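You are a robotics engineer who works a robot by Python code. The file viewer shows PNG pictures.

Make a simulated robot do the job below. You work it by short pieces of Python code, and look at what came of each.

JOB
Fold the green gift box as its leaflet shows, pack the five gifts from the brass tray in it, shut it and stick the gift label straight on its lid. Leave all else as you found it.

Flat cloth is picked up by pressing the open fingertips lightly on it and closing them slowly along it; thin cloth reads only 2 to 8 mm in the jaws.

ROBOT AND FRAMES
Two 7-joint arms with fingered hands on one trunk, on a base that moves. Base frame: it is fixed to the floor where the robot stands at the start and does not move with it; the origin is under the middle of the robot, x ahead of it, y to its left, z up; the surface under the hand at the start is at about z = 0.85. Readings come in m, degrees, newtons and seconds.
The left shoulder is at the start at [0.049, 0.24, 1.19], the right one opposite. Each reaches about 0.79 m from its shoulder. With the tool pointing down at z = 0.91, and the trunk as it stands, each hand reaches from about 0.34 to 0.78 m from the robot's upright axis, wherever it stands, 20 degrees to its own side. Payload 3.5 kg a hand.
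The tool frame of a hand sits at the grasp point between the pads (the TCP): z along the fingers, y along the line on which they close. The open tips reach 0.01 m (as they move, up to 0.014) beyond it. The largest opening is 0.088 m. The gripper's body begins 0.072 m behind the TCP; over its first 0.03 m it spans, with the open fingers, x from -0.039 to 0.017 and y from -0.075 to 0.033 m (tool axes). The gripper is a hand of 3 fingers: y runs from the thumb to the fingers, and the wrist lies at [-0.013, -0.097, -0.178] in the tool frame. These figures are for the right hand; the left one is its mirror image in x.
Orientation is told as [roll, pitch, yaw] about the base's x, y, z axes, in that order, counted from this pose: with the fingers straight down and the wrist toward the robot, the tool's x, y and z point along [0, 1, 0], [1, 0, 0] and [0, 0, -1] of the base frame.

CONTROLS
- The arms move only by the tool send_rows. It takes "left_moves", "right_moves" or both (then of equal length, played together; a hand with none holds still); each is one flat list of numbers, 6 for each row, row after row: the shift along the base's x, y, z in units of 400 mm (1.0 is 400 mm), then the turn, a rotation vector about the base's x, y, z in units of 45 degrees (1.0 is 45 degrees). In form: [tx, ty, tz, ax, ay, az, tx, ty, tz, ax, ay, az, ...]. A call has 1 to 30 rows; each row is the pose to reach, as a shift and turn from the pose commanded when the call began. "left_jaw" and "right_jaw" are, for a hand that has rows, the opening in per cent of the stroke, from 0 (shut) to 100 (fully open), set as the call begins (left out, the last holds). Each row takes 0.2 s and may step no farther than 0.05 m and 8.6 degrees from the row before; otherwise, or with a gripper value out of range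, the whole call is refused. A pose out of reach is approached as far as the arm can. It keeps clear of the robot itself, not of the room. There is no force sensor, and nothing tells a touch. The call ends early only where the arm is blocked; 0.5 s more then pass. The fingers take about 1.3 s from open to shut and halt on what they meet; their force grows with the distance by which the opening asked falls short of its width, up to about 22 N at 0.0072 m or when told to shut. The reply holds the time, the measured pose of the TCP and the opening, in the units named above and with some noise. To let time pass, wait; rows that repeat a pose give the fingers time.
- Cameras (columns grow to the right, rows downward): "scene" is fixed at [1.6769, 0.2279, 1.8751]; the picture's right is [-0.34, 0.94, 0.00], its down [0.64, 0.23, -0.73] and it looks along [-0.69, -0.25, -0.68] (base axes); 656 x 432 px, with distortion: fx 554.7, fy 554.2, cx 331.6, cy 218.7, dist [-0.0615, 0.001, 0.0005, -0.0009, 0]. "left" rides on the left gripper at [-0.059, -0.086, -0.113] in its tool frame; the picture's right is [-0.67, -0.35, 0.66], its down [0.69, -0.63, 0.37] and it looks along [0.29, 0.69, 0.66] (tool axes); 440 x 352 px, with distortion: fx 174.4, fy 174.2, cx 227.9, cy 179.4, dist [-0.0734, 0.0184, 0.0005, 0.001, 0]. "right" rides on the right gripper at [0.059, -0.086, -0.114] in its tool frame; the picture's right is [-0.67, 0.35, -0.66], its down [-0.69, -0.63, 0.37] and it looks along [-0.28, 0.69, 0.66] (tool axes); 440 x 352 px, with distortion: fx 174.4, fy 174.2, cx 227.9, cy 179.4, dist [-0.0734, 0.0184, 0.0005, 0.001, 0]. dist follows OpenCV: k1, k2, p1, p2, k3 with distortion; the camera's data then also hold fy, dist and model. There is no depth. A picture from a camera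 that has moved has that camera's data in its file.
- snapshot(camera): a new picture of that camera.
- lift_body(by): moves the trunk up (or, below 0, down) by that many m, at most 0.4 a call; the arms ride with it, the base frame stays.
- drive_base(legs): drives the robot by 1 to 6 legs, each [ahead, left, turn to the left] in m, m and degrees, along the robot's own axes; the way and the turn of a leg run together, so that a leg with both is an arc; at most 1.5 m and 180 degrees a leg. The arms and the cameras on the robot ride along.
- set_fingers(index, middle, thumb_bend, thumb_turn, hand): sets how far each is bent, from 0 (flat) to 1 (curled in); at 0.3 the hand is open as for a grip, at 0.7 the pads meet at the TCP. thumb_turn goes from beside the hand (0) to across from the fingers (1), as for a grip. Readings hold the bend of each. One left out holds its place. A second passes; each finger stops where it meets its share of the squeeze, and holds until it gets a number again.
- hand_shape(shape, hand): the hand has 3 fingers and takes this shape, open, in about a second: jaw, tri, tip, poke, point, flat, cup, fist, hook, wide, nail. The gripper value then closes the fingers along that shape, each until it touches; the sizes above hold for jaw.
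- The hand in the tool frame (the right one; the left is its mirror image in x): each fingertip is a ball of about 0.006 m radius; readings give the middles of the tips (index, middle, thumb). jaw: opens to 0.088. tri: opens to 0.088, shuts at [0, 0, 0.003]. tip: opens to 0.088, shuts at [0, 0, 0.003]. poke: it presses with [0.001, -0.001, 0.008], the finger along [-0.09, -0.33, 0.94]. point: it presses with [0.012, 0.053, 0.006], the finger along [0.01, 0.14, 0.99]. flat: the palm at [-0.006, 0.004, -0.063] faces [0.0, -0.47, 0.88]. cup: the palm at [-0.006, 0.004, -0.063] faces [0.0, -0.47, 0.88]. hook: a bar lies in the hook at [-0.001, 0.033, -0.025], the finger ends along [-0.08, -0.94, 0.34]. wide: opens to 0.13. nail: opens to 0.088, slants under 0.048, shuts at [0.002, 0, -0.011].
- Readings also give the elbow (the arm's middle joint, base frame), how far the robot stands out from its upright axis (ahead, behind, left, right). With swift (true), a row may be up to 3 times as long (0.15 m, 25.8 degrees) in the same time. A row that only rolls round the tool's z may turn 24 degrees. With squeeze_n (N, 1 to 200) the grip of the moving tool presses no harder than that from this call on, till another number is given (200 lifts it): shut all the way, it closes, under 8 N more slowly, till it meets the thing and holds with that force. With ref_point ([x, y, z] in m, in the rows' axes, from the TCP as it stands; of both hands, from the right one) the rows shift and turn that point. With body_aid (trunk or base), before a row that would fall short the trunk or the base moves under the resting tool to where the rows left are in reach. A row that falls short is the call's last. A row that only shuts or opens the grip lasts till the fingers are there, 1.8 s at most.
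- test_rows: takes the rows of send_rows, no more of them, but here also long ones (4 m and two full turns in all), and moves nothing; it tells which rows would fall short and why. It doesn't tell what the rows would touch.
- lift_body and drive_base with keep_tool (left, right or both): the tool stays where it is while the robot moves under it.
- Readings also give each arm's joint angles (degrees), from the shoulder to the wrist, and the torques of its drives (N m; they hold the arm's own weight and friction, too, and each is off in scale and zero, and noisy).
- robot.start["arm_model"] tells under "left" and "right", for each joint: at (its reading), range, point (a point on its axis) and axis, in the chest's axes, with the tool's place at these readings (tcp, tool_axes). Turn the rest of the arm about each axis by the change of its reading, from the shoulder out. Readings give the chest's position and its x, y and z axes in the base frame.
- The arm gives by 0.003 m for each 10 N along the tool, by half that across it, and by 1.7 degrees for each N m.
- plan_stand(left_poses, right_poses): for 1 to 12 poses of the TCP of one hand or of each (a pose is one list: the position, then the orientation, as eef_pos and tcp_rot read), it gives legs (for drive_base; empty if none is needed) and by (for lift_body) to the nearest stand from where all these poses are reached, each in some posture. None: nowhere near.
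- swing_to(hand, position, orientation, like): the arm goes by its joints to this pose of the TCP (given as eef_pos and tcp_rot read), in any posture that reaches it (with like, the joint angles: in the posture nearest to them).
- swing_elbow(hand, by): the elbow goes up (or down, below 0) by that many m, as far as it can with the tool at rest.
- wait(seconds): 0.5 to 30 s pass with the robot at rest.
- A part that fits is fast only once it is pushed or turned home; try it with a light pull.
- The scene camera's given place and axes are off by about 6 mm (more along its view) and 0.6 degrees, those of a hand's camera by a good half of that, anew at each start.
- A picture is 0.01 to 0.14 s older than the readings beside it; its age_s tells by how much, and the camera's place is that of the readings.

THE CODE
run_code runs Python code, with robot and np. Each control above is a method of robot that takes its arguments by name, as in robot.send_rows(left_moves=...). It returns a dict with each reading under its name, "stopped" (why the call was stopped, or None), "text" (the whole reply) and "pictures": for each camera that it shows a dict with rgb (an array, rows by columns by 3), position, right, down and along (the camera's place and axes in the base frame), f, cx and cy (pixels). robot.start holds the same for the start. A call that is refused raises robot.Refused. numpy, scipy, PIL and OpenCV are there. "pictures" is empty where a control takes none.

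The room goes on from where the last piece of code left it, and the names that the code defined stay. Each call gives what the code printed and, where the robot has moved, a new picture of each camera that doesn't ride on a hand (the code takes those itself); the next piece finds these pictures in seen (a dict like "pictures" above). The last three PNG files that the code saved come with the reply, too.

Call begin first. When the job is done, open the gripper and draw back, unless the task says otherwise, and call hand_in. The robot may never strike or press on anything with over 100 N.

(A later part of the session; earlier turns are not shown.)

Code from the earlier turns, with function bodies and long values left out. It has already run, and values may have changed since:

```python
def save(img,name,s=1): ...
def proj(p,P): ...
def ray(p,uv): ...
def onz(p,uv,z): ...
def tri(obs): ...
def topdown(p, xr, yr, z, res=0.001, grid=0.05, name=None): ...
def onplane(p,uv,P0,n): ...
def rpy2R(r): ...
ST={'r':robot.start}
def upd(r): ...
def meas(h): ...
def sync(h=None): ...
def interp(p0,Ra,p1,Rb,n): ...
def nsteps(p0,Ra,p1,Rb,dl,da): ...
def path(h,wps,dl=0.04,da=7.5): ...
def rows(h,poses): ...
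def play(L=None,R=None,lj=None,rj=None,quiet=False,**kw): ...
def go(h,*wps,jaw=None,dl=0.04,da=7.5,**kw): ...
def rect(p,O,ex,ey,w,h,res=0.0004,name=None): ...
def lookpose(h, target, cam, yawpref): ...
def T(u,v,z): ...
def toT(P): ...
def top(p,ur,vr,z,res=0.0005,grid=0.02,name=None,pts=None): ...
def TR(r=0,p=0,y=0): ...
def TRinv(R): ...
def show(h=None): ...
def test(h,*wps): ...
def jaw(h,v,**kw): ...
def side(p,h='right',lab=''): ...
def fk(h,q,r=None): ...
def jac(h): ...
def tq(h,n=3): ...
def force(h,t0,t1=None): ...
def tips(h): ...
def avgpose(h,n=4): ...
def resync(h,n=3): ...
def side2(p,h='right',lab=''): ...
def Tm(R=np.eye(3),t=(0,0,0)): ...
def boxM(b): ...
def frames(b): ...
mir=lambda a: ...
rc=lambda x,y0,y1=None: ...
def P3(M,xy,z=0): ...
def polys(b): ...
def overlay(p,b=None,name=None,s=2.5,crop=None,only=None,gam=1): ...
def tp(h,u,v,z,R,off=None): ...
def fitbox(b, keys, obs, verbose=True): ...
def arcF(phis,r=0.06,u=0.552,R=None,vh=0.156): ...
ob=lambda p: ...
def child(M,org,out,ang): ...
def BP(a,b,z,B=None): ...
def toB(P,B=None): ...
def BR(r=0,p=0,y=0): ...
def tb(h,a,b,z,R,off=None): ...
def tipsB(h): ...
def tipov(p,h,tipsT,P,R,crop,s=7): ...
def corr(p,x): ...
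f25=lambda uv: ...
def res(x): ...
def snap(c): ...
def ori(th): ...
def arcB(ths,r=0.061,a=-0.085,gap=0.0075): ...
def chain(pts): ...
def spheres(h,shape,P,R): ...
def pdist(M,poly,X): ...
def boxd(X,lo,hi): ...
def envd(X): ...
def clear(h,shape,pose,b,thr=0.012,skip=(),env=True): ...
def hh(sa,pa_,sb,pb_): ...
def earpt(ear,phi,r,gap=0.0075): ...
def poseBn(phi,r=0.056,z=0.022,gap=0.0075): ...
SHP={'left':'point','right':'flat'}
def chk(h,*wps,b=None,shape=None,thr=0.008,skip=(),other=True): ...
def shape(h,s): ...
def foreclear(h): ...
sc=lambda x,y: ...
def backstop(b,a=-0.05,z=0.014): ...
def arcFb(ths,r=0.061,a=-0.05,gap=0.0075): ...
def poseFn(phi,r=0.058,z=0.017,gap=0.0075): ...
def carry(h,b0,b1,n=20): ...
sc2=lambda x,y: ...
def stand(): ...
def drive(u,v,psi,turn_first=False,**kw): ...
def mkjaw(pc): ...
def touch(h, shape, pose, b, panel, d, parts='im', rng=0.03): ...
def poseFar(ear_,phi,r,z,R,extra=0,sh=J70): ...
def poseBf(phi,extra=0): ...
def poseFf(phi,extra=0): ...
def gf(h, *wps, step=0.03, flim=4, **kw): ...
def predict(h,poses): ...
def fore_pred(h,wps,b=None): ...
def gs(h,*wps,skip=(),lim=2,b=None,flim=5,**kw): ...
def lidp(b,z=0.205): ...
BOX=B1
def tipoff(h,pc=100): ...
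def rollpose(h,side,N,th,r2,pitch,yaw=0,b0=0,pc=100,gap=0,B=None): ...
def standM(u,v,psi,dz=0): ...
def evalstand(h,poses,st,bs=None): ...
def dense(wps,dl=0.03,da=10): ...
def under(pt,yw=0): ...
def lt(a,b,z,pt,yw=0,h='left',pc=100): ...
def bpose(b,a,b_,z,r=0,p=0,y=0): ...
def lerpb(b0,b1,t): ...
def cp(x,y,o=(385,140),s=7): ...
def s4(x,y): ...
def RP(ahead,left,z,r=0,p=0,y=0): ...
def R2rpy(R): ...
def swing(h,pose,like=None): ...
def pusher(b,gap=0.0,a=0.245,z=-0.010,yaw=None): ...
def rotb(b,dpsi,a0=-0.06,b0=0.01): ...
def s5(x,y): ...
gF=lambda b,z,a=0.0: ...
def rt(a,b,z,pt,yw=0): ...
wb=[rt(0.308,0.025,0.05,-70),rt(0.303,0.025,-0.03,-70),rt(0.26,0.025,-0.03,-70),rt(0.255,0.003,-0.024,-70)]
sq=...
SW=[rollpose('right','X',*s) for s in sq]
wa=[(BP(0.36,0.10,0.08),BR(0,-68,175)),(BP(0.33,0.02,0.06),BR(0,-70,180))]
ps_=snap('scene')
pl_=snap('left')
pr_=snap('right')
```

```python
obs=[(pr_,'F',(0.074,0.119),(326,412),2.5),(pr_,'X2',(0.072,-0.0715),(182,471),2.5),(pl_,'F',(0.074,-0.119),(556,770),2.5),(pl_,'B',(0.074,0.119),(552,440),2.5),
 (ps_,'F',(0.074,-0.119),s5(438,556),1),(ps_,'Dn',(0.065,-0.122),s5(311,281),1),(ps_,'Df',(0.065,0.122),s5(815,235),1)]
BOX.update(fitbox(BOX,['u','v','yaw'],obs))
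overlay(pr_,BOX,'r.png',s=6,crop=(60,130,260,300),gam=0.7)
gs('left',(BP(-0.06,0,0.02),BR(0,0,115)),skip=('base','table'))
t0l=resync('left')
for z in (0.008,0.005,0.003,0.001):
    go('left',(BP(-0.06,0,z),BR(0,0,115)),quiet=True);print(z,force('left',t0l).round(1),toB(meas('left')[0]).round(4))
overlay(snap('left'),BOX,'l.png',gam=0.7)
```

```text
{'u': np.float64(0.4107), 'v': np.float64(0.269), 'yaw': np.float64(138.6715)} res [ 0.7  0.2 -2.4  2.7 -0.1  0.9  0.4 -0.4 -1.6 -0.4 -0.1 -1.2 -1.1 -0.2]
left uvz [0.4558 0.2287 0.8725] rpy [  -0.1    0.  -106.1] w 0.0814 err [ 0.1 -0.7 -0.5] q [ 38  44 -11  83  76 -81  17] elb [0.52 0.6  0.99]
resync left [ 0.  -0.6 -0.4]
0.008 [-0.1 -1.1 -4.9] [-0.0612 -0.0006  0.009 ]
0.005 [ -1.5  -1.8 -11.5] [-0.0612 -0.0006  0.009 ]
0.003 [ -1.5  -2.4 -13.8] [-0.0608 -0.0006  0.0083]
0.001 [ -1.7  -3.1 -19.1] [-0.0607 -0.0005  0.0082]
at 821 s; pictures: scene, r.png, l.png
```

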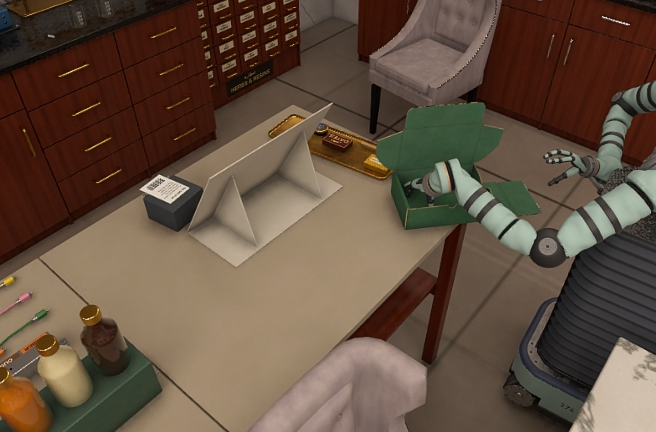

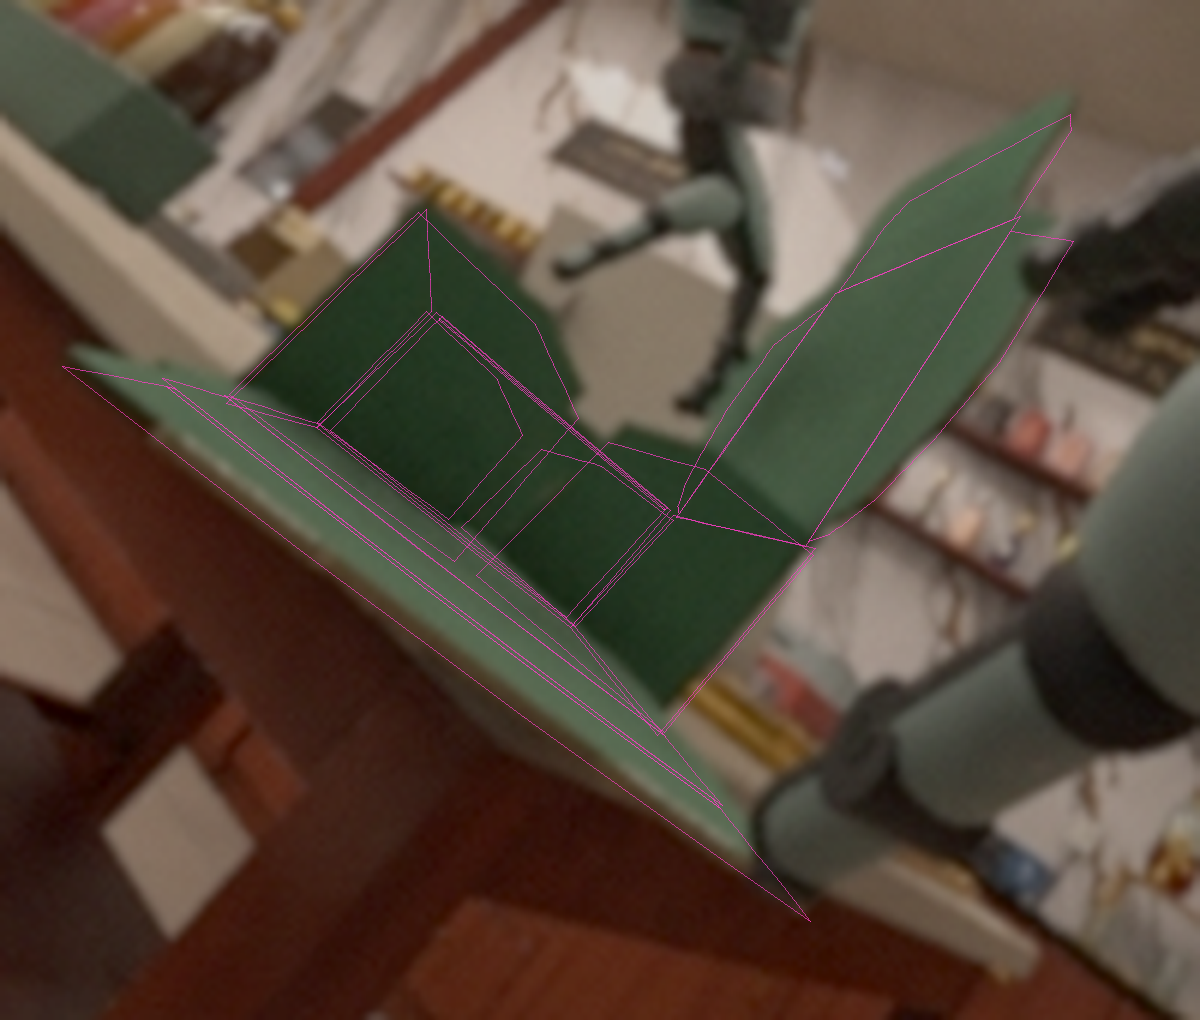

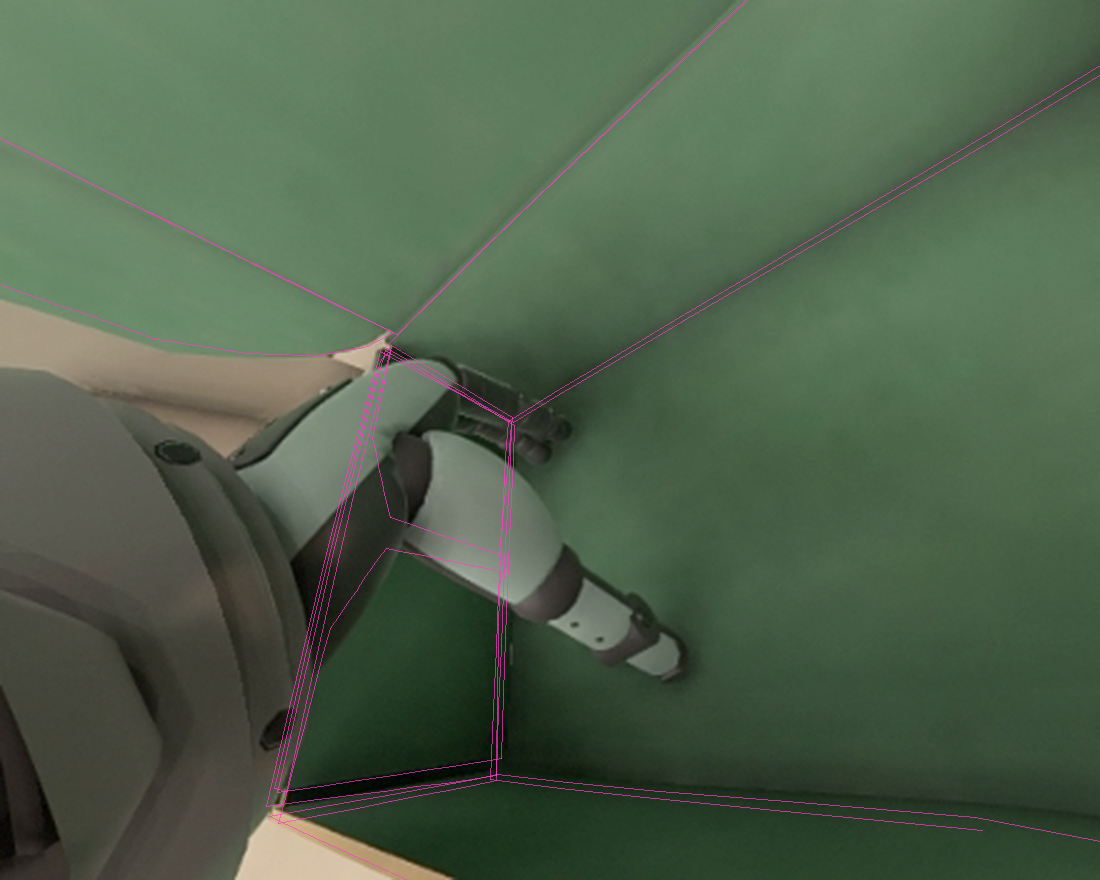

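```python
go('left',(BP(-0.06,0,0.0025),BR(0,0,115)),quiet=True)
w=[rt(0.22,0.04,0.175,-65),rt(0.15,0.04,0.175,-65)]
gs('right',*w)
print(fore_pred('right',[rt(0.15,0.088,0.175,-65)]))
go('right',rt(0.15,0.088,0.175,-65),dl=0.008)
ps_=snap('scene');pr0=snap('right')
go('right',rt(0.15,0.045,0.175,-65),rt(0.22,0.035,0.175,-65),dl=0.02)
pr_=snap('right');overlay(pr0,BOX,'r0.png',gam=0.7);overlay(pr_,BOX,'r.png',gam=0.7);overlay(snap('scene'),BOX,'o.png',s=4,crop=(300,70,600,340))
```

```text
right uvz [0.2553 0.3545 0.9842] rpy [  0.4 -64.9 -41.6] w 0.0824 err [-0.2 -0.3  0. ] q [ 61  26 -80 108 -36 -61 120] elb [-0.19  0.46  1.  ]
({}, array([-0.22,  0.46,  1.02]), array([ 62.,  32., -79., 107., -40., -55., 126.]))
right uvz [0.2245 0.3176 0.9852] rpy [  0.2 -64.8 -41.4] w 0.0816 err [ 0.7 -1.2  1. ] q [ 62  32 -79 107 -40 -55 126] elb [-0.22  0.45  1.02]
right uvz [0.2072 0.4027 0.9854] rpy [  0.4 -64.9 -41.6] w 0.0869 err [ 1.  -2.1  1.2] q [ 56  33 -82 123 -36 -67 117] elb [-0.24  0.48  1.  ]
at 831 s; pictures: scene, r0.png, r.png, o.png
```

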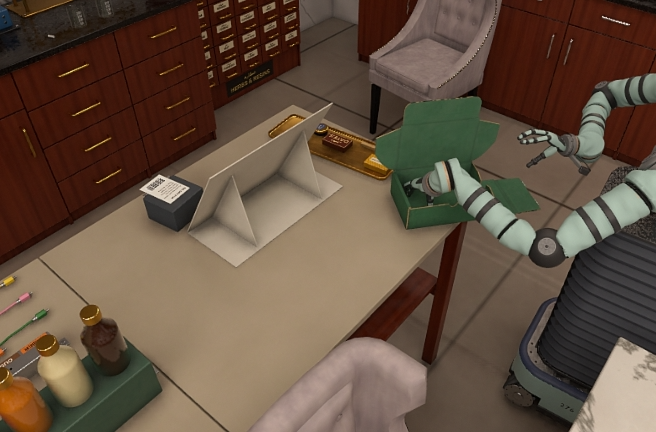

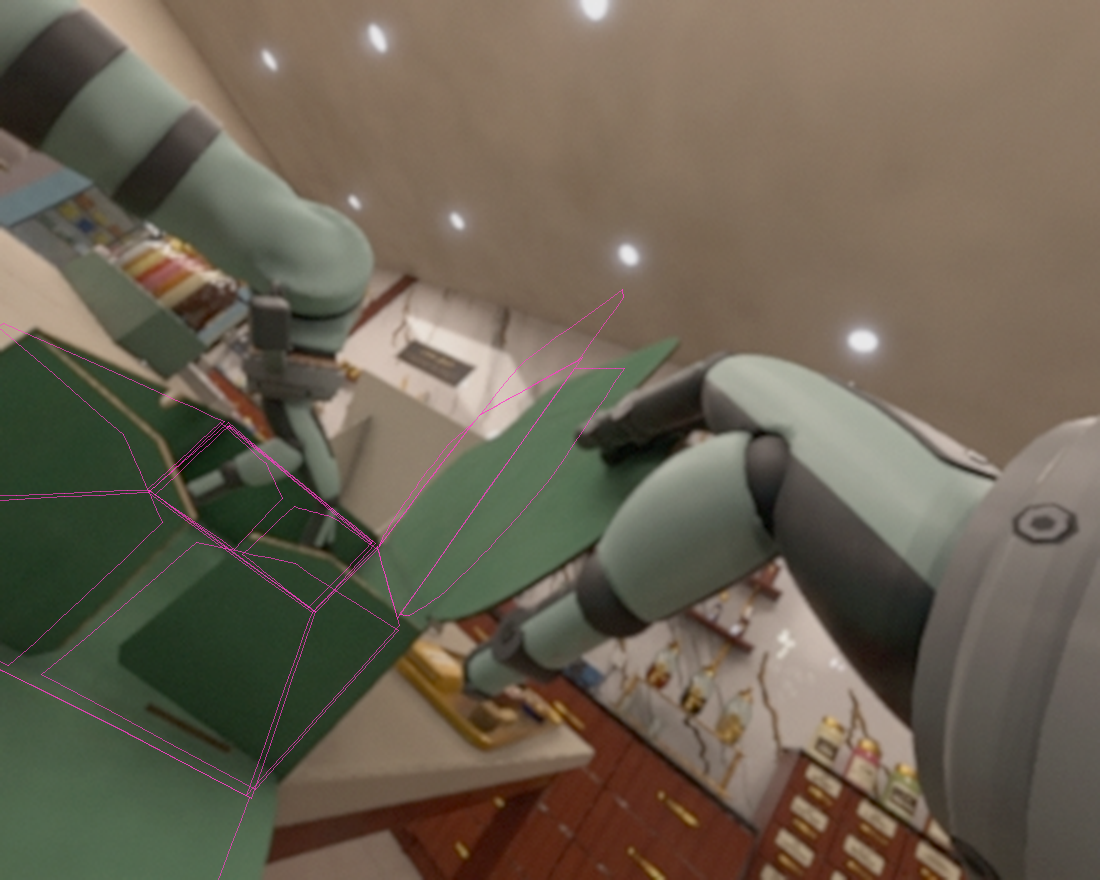

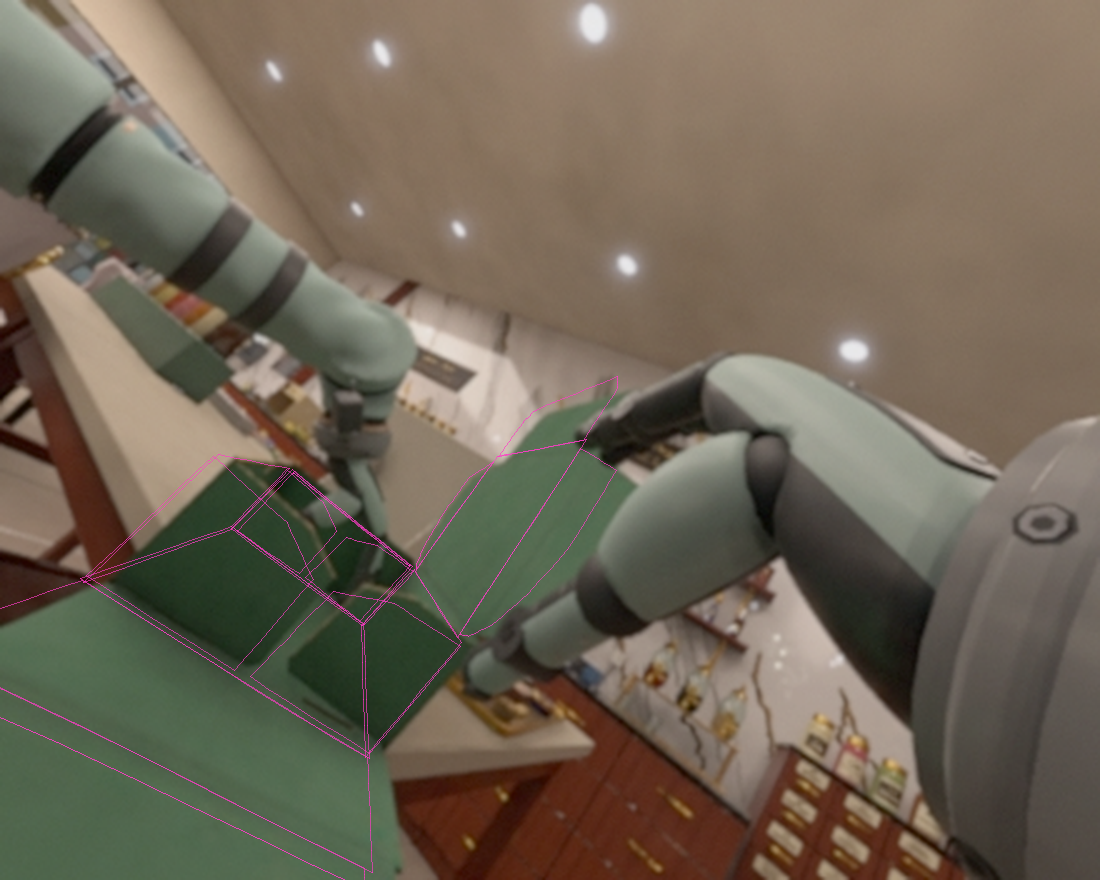

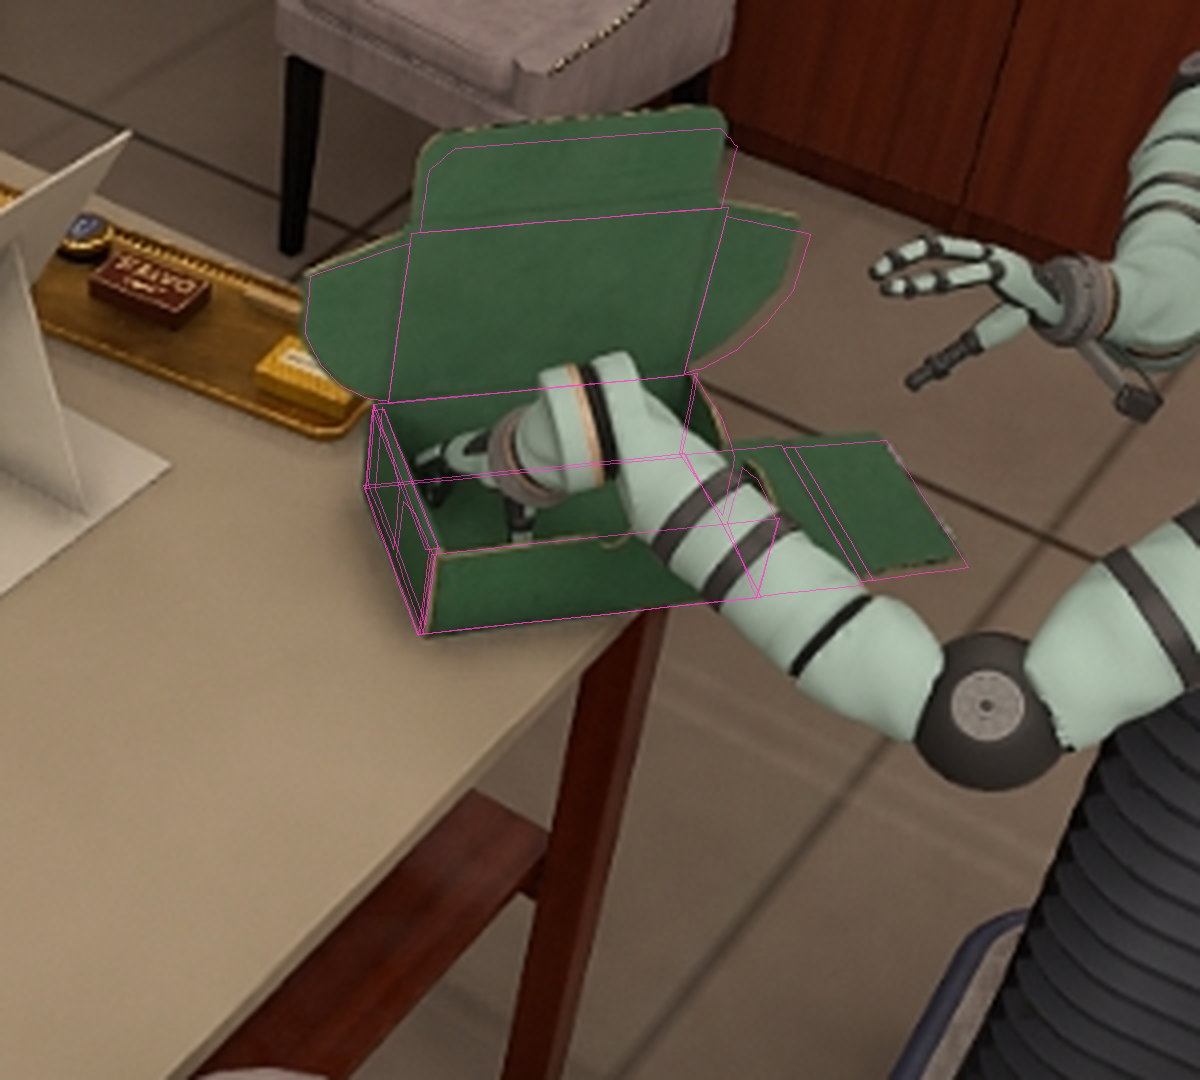

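```python
ps_=snap('scene');pl_=snap('left')
obs=[(pr_,'F',(0.074,0.119),(234,461),2.5),(pr_,'base',(0.1215,-0.0785),(105,574),2.5),(pr_,'base',(0.1215,0.0785),(384,752),2.5),(pr_,'X',(0.075,0.0775),(400,870),2.5),
(pr_,'Bf',(0.075,0.002),(289,663),2.5),(pr_,'Bf',(0.075,0.054),(347,588),2.5),(pr_,'Ff',(0.075,-0.054),(335,572),2.5),(pr_,'Ff',(0.075,-0.002),(255,666),2.5),
 (ps_,'F',(0.074,-0.119),s5(438,556),1),(ps_,'Dn',(0.065,-0.122),s5(305,272),1),(ps_,'Df',(0.065,0.122),s5(799,216),1),(ps_,'X2',(0.072,-0.0715),s5(962,556),1)]
BOX.update(fitbox(BOX,['u','v','yaw','Bf','Ff','L','B'],obs))
overlay(pr_,BOX,'r.png',s=5,crop=(10,150,270,352),gam=0.7);overlay(pl_,BOX,'l.png',gam=0.7)
```

```text
{'u': np.float64(0.4123), 'v': np.float64(0.2635), 'yaw': np.float64(140.9027), 'Bf': np.float64(117.8992), 'Ff': np.float64(96.6234), 'L': np.float64(1.0703), 'B': np.float64(90.1112)} res [-0.6  1.8 -2.   5.8 -1.4  2.1 -2.5 -1.4 -1.1  0.8  1.5  1.6 -3.1  3.   0.4 -1.3 -2.1  0.1 -1.6  0.7 -1.9  1.4 -1.2 -0.3]
at 831 s; pictures: r.png, l.png
```

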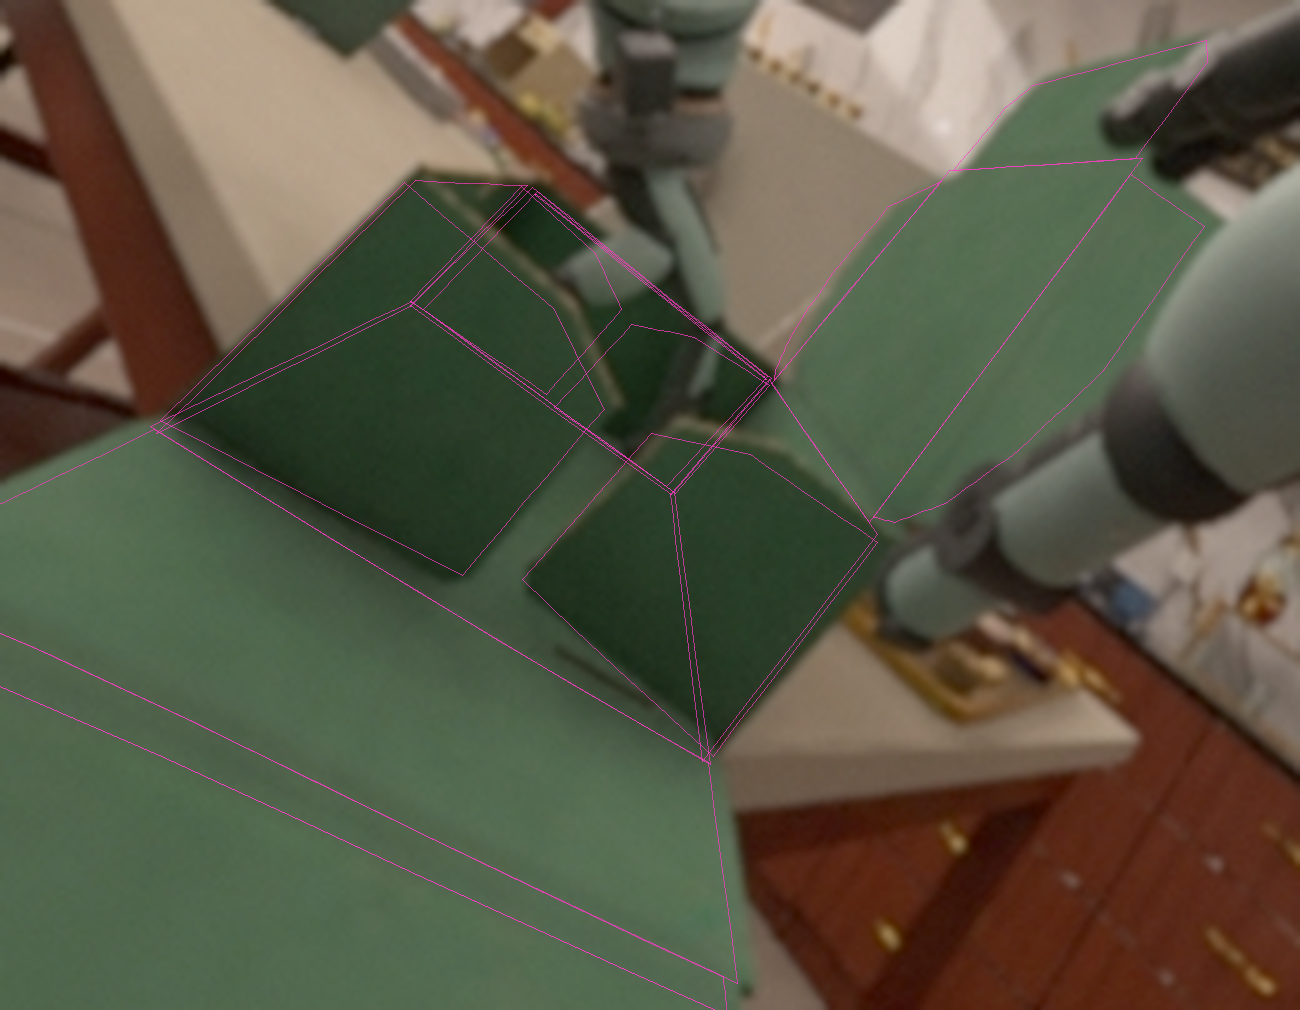

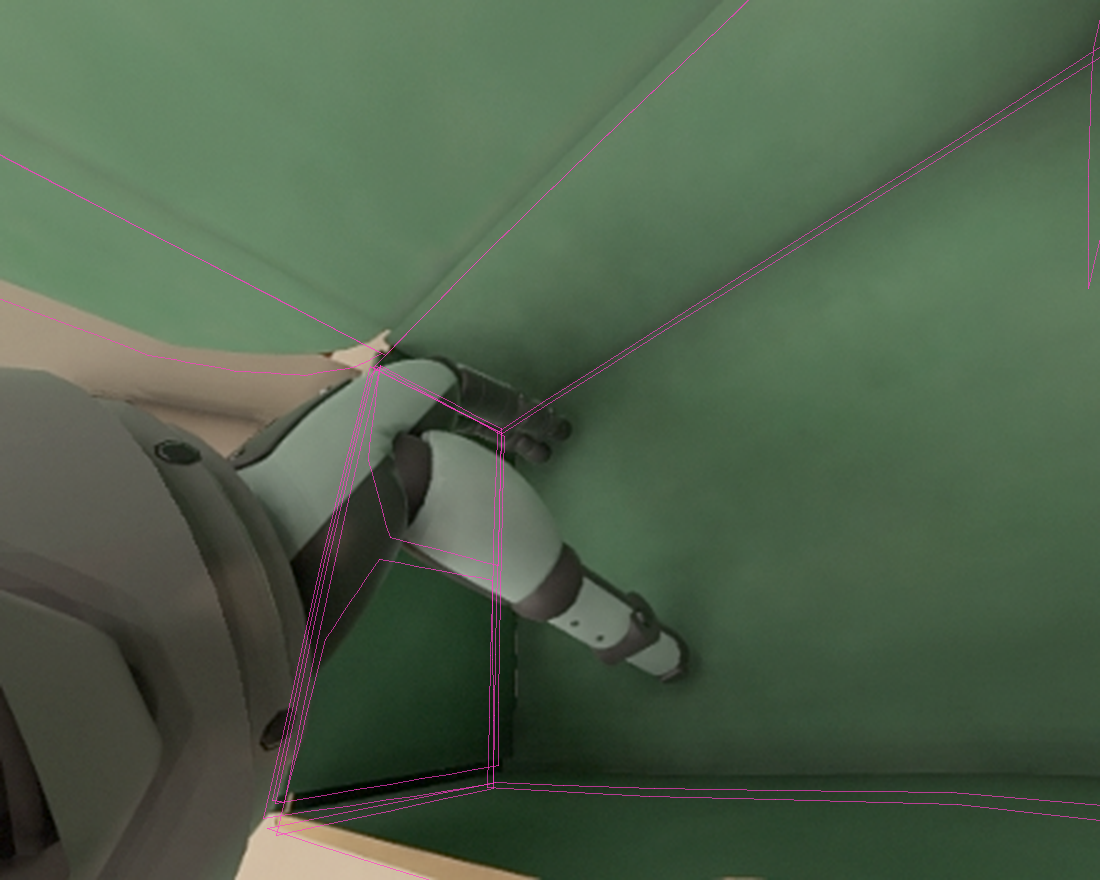

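```python
b0_=dict(BOX,Bf=88,Ff=86,B=87,F=88)
obsR=[(pr_,'F',(0.074,0.119),(236,462),2.5),(pr_,'base',(0.1215,-0.0785),(113,577),2.5),(pr_,'base',(0.1215,0.0785),(384,752),2.5),(pr_,'X',(0.075,0.0775),(400,870),2.5),
(pr_,'Bf',(0.075,0.002),(289,663),2.5),(pr_,'Bf',(0.075,0.054),(360,587),2.5),(pr_,'Ff',(0.075,-0.054),(335,578),2.5),(pr_,'Ff',(0.075,-0.002),(255,666),2.5),
(pr0,'F',(0.074,0.119),(38,330),2.5),(pr0,'Bf',(0.075,0.002),(120,660),2.5),(pr0,'Bf',(0.075,0.054),(250,533),2.5),(pr0,'Ff',(0.075,-0.054),(193,515),2.5),(pr0,'Ff',(0.075,-0.002),(45,655),2.5),(pr0,'base',(0.1215,0.0785),(276,782),2.5)]
bR=fitbox(b0_,['u','v','z','yaw','Bf','Ff','B','F'],obsR)
bR2=fitbox(b0_,['u','v','z','yaw','pitch','roll','Bf','Ff','B','F'],obsR)
obsS=[(ps_,'F',(0.074,-0.119),s5(438,556),1),(ps_,'base',(-0.1215,-0.0785),s5(426,634),1),(ps_,'Dn',(0.065,-0.122),s5(305,272),1),(ps_,'Df',(0.065,0.122),s5(799,216),1),(ps_,'X2',(0.072,-0.0715),s5(962,556),1),(ps_,'X2',(0.072,0.0715),s5(884,432),1)]
bS=fitbox(b0_,['u','v','yaw','L'],obsS)
bS=fitbox(b0_,['u','v','yaw','L','pitch','z'],obsS)
overlay(pr_,bR,'r.png',s=5,crop=(10,150,270,352),gam=0.7)
```

```text
{'u': np.float64(0.4082), 'v': np.float64(0.2624), 'z': np.float64(0.8578), 'yaw': np.float64(139.2033), 'Bf': np.float64(94.1375), 'Ff': np.float64(79.7613), 'B': np.float64(85.0061), 'F': np.float64(85.9397)} res [-0.2 -2.9 -1.4  1.   1.2  0.9 -0.5 -3.2 -3.  -0.4  0.2 -0.4 -1.3 -1.   0.9  1.1  0.9 -0.5 -1.2 -3.9 -0.2  2.5 -1.4  0.3  1.7  2.3  2.7  3.2]
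{'u': np.float64(0.4106), 'v': np.float64(0.263), 'z': np.float64(0.8606), 'yaw': np.float64(140.3007), 'pitch': np.float64(1.417), 'roll': np.float64(-0.5684), 'Bf': np.float64(93.0709), 'Ff': np.float64(78.5671), 'B': np.float64(85.0703), 'F': np.float64(85.5572)} res [ 0.2 -3.1 -0.7  0.7  0.8  0.4 -1.4 -2.2 -3.  -0.4  0.5  0.  -1.  -0.6  1.1  1.2  0.8 -1.3 -1.2 -3.8 -0.1  3.1 -1.6  0.6  1.9  2.5  2.6  2.1]
{'u': np.float64(0.4081), 'v': np.float64(0.2682), 'yaw': np.float64(140.5484), 'L': np.float64(3.7343)} res [ 0.1 -0.2 -0.5  0.4  0.4 -0.7 -0.1  0.6  1.1  0.  -1.1 -0.2]
{'u': np.float64(0.3955), 'v': np.float64(0.2636), 'yaw': np.float64(139.7265), 'L': np.float64(2.3644), 'pitch': np.float64(-0.7824), 'z': np.float64(0.8422)} res [-0.1 -0.1 -0.4  0.2  0.5 -0.3 -0.7  0.6  1.1 -0.1 -0.4 -0.2]
at 831 s; pictures: r.png
```

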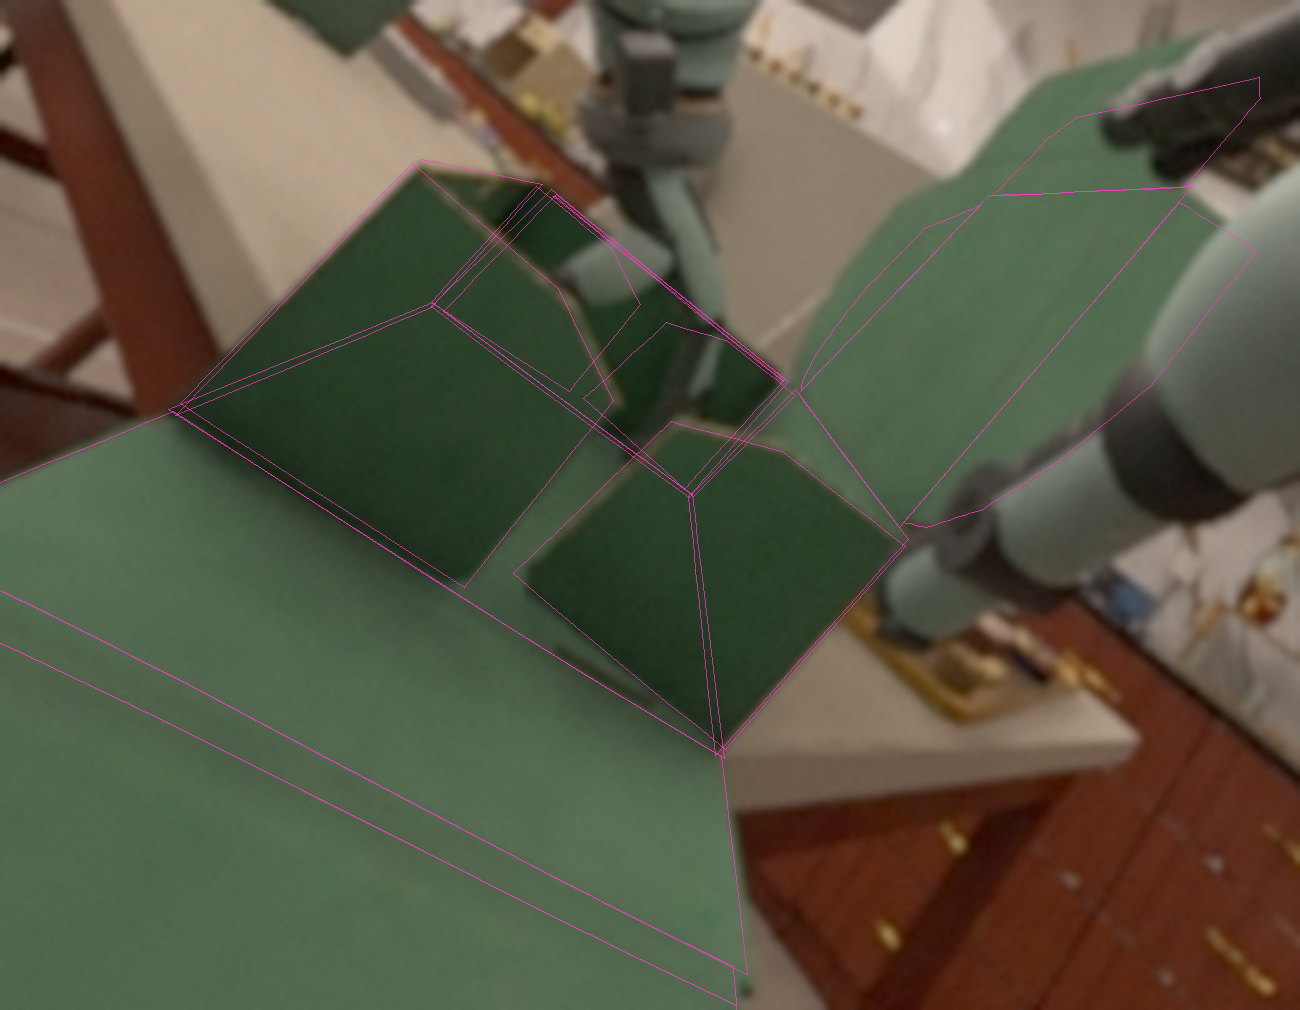

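```python
BOX.update(u=0.409,v=0.266,yaw=140.2,Bf=93,Ff=82,B=86,F=87,L=4)
wb=[rt(0.308,0.03,0.15,-68),rt(0.312,0.025,0.05,-70),rt(0.305,0.025,-0.03,-70),rt(0.26,0.025,-0.03,-70),rt(0.255,0.003,-0.024,-70)]
SW=[rollpose('right','X',*s) for s in sq]
print(chk('right',*wb));r=test('right',*wb,*[s[0] for s in SW[1::2]])
if 'every row' in r['text']:
    go('right',*wb,dl=0.025)
    go('right',*[s[0] for s in SW[:4]],dl=0.012)
b=SW[3][1]
overlay(snap('scene'),b,'o.png',s=4,crop=(300,70,600,340));overlay(snap('right'),b,'r.png',gam=0.7)
```

```text
{('m', 'X2'): 5}
every row is in reach
right uvz [0.1982 0.4393 0.7836] rpy [ -0.6 -69.8 -39.4] w 0.0869 err [ 0.6 -1.5  0.3] q [ 38  22 -94  84 -79 -73 156] elb [-0.21  0.56  0.91]
right uvz [0.266  0.3869 0.9357] rpy [  0.4 -61.1 -40.2] w 0.0869 err [ 1.  -1.7  0. ] q [ 55  22 -82 107 -39 -60 117] elb [-0.19  0.48  0.97]
at 839 s; pictures: scene, o.png, r.png
```

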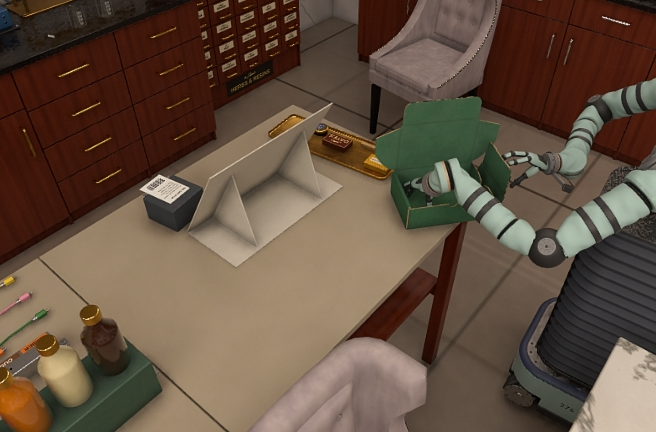

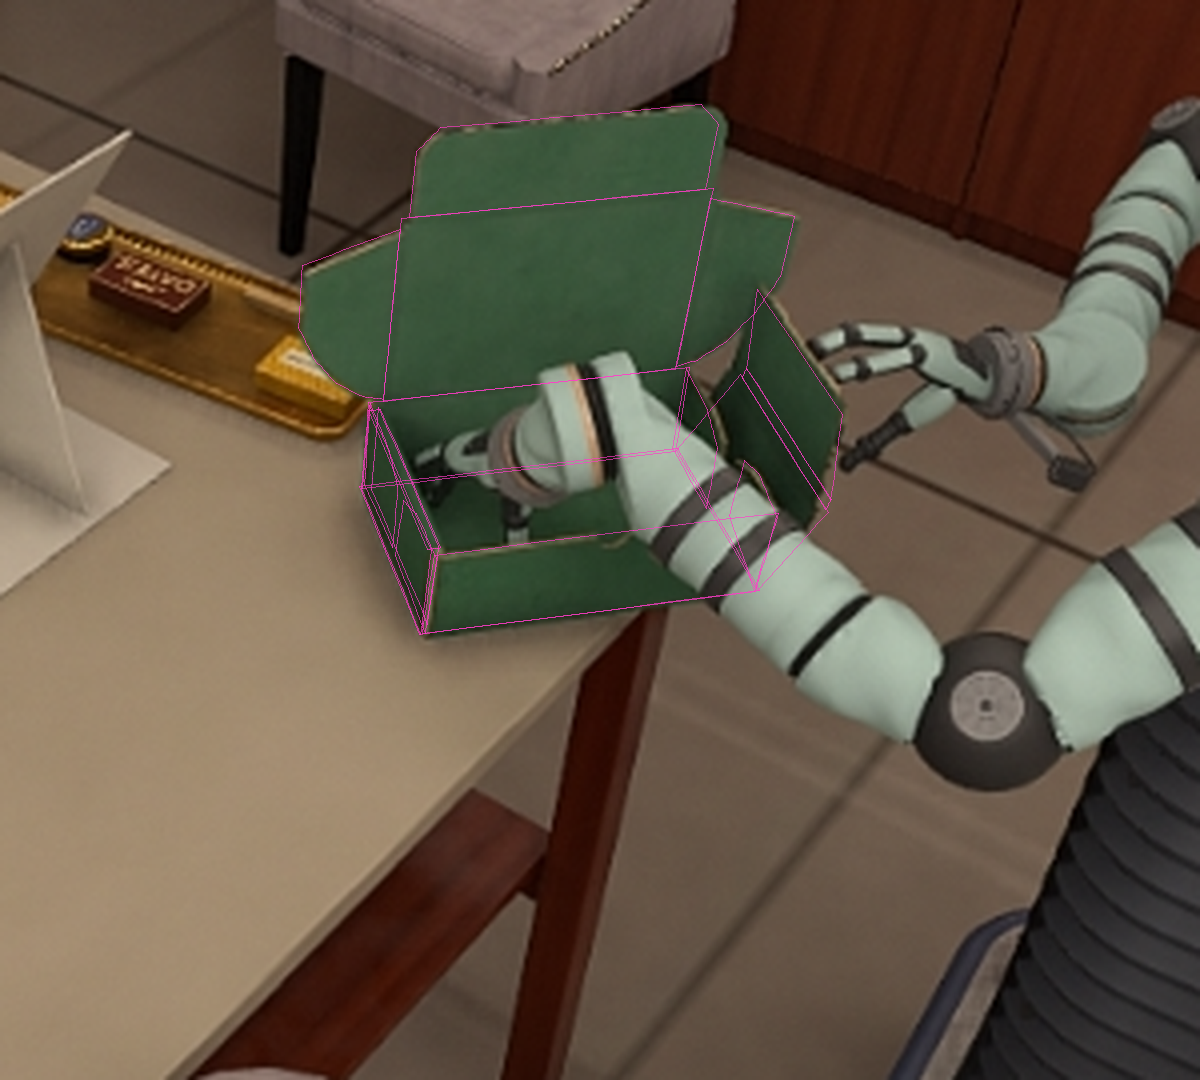

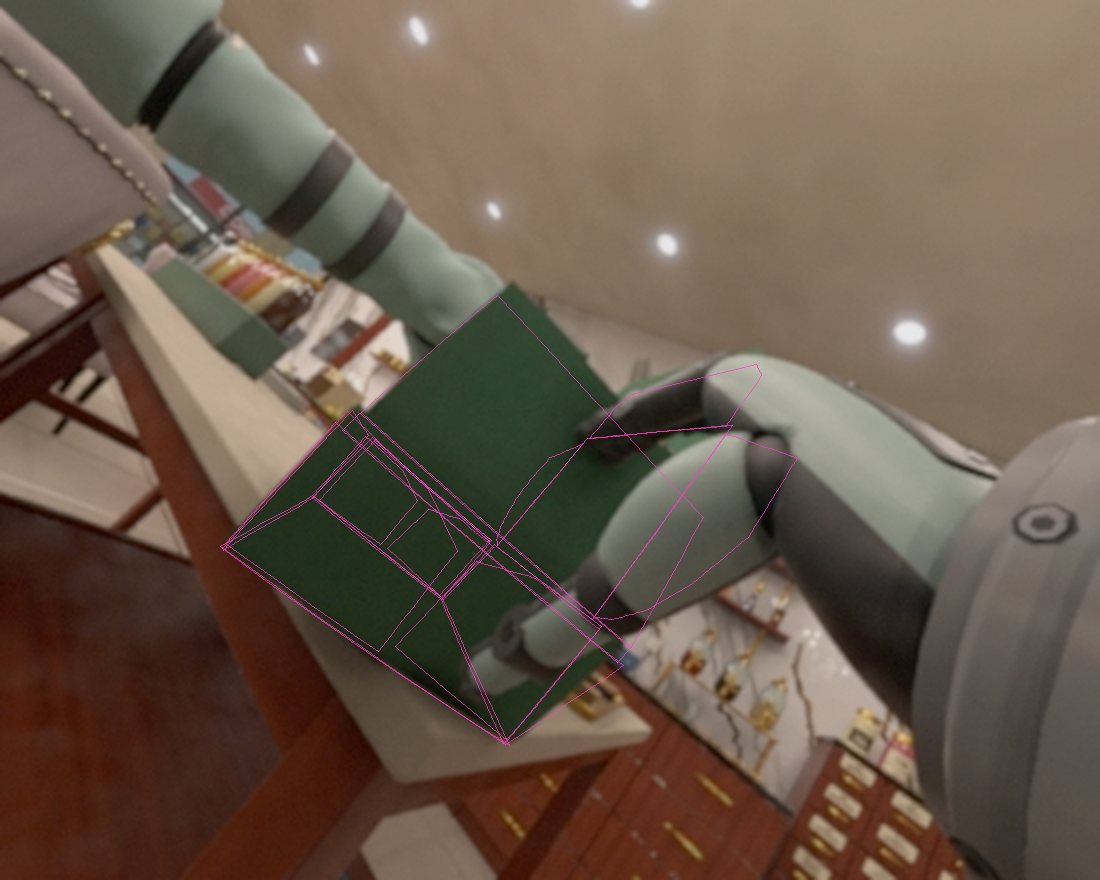

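```python
go('right',*[s[0] for s in SW[4:9]],dl=0.007,da=4)
b=SW[8][1]
overlay(snap('scene'),b,'o.png',s=4,crop=(300,70,600,340));overlay(snap('right'),b,'r.png',gam=0.7)
```

```text
right uvz [0.3293 0.3355 0.9219] rpy [ -0.2 -28.1 -40. ] w 0.0853 err [ 2.  -1.2  2.6] q [ 81  13 -82  90  24 -57  94] elb [-0.09  0.43  1.08]
at 843 s; pictures: scene, o.png, r.png
```

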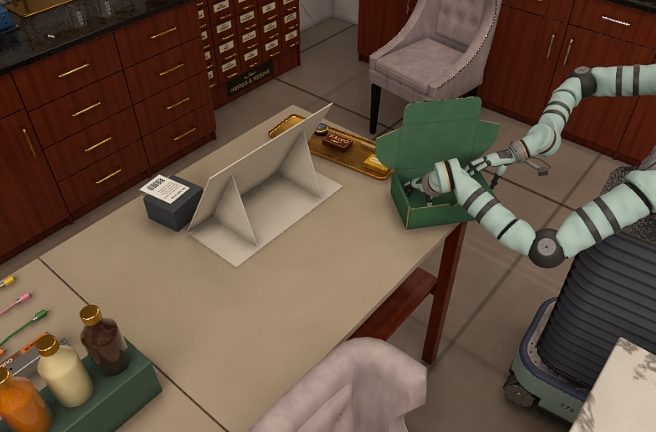

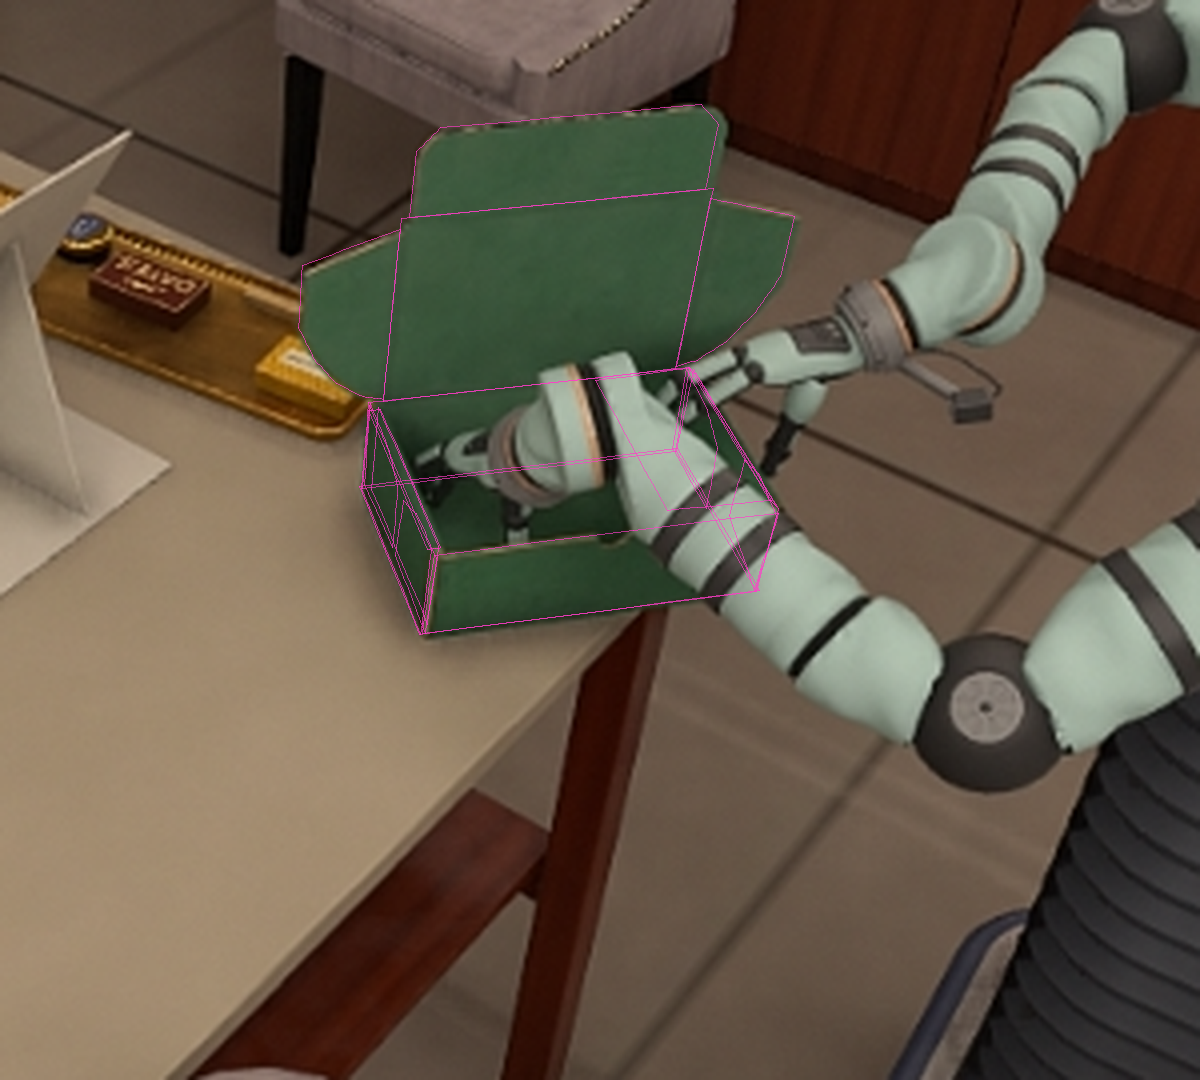

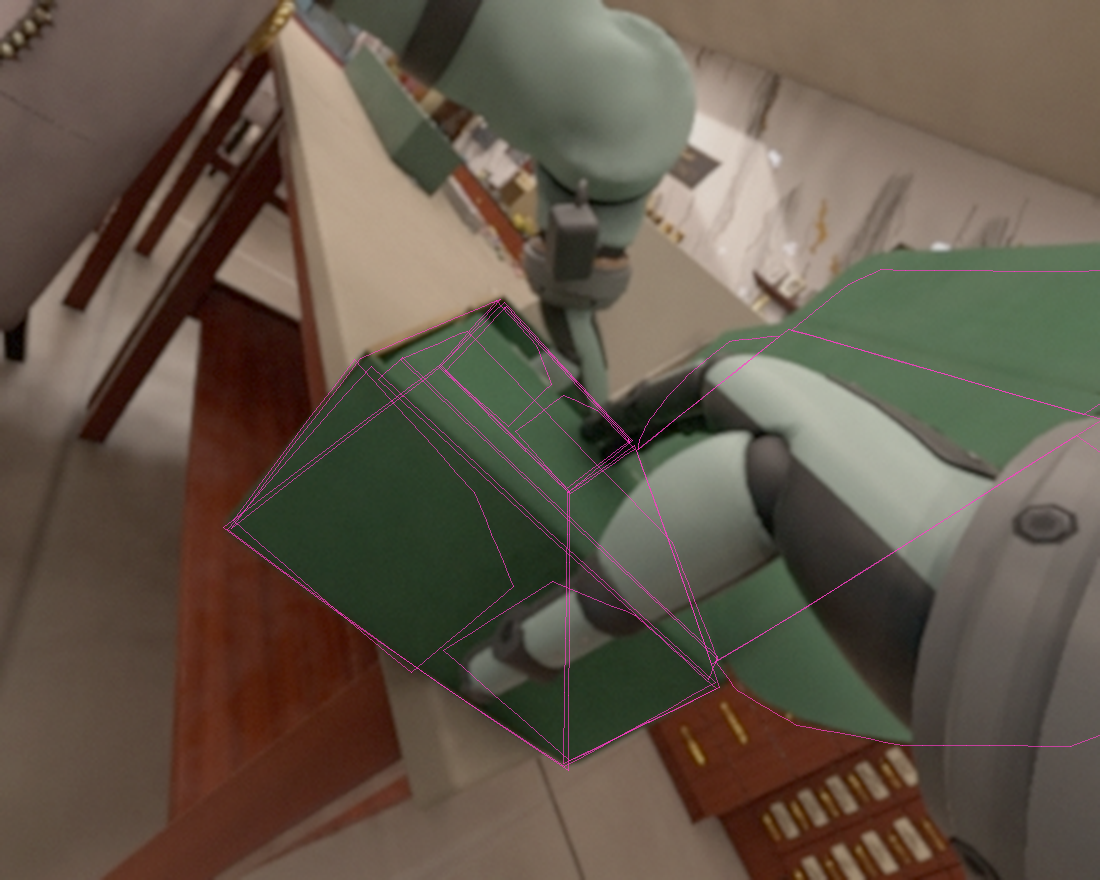

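```python
go('right',*[s[0] for s in SW[9:]],dl=0.005,da=3);print(foreclear('right'))
overlay(snap('right'),SW[-1][1],'r0.png',gam=0.7)
R0=BR(0,0,180)
go('right',(BP(0.120,0,0.038),R0),jaw=82,dl=0.003,quiet=True)
go('right',(BP(0.117,0,0.029),R0),jaw=58,dl=0.003,quiet=True);print(tipsB('right'))
go('right',(BP(0.117,0,0.024),R0),jaw=35,dl=0.003,quiet=True);show('right')
jaw('right',0,squeeze_n=22)
for i in range(8):
    upd(robot.wait(seconds=0.8));print(ST['r']['right_width'],tipsB('right')[:,0].round(4).tolist())
b=dict(BOX,X=90,X1=90,X2=90,F=88,B=88,Ff=90,Bf=90)
overlay(snap('scene'),b,'o.png',s=4,crop=(300,70,600,340));overlay(snap('right'),b,'r.png',gam=0.7)
```

```text
right uvz [0.319  0.3458 0.8991] rpy [ -0.2  -5.1 -39.9] w 0.0853 err [1.4 1.  2.4] q [ 94  10 -88  80  64 -57  77] elb [-0.05  0.42  1.14]
{'Df': 48}
[[ 0.0762 -0.0046  0.0265]
 [ 0.0708  0.0099  0.0262]
 [ 0.152  -0.0002  0.026 ]]
right uvz [0.3201 0.3393 0.8771] rpy [  0.   -0.1 -39.8] w 0.0757 err [ 1.  -1.6  0.1] q [ 94   6 -88  72  72 -56  69] elb [-0.04  0.43  1.14]
0.0757 [0.0758, 0.0704, 0.1516]
0.0757 [0.0758, 0.0704, 0.1516]
0.0757 [0.0758, 0.0704, 0.1516]
0.0757 [0.0758, 0.0704, 0.1516]
0.0757 [0.0758, 0.0704, 0.1516]
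0.0757 [0.0758, 0.0704, 0.1516]
0.0757 [0.0758, 0.0704, 0.1516]
0.0757 [0.0758, 0.0704, 0.1516]
at 865 s; pictures: scene, r0.png, o.png, r.png
```

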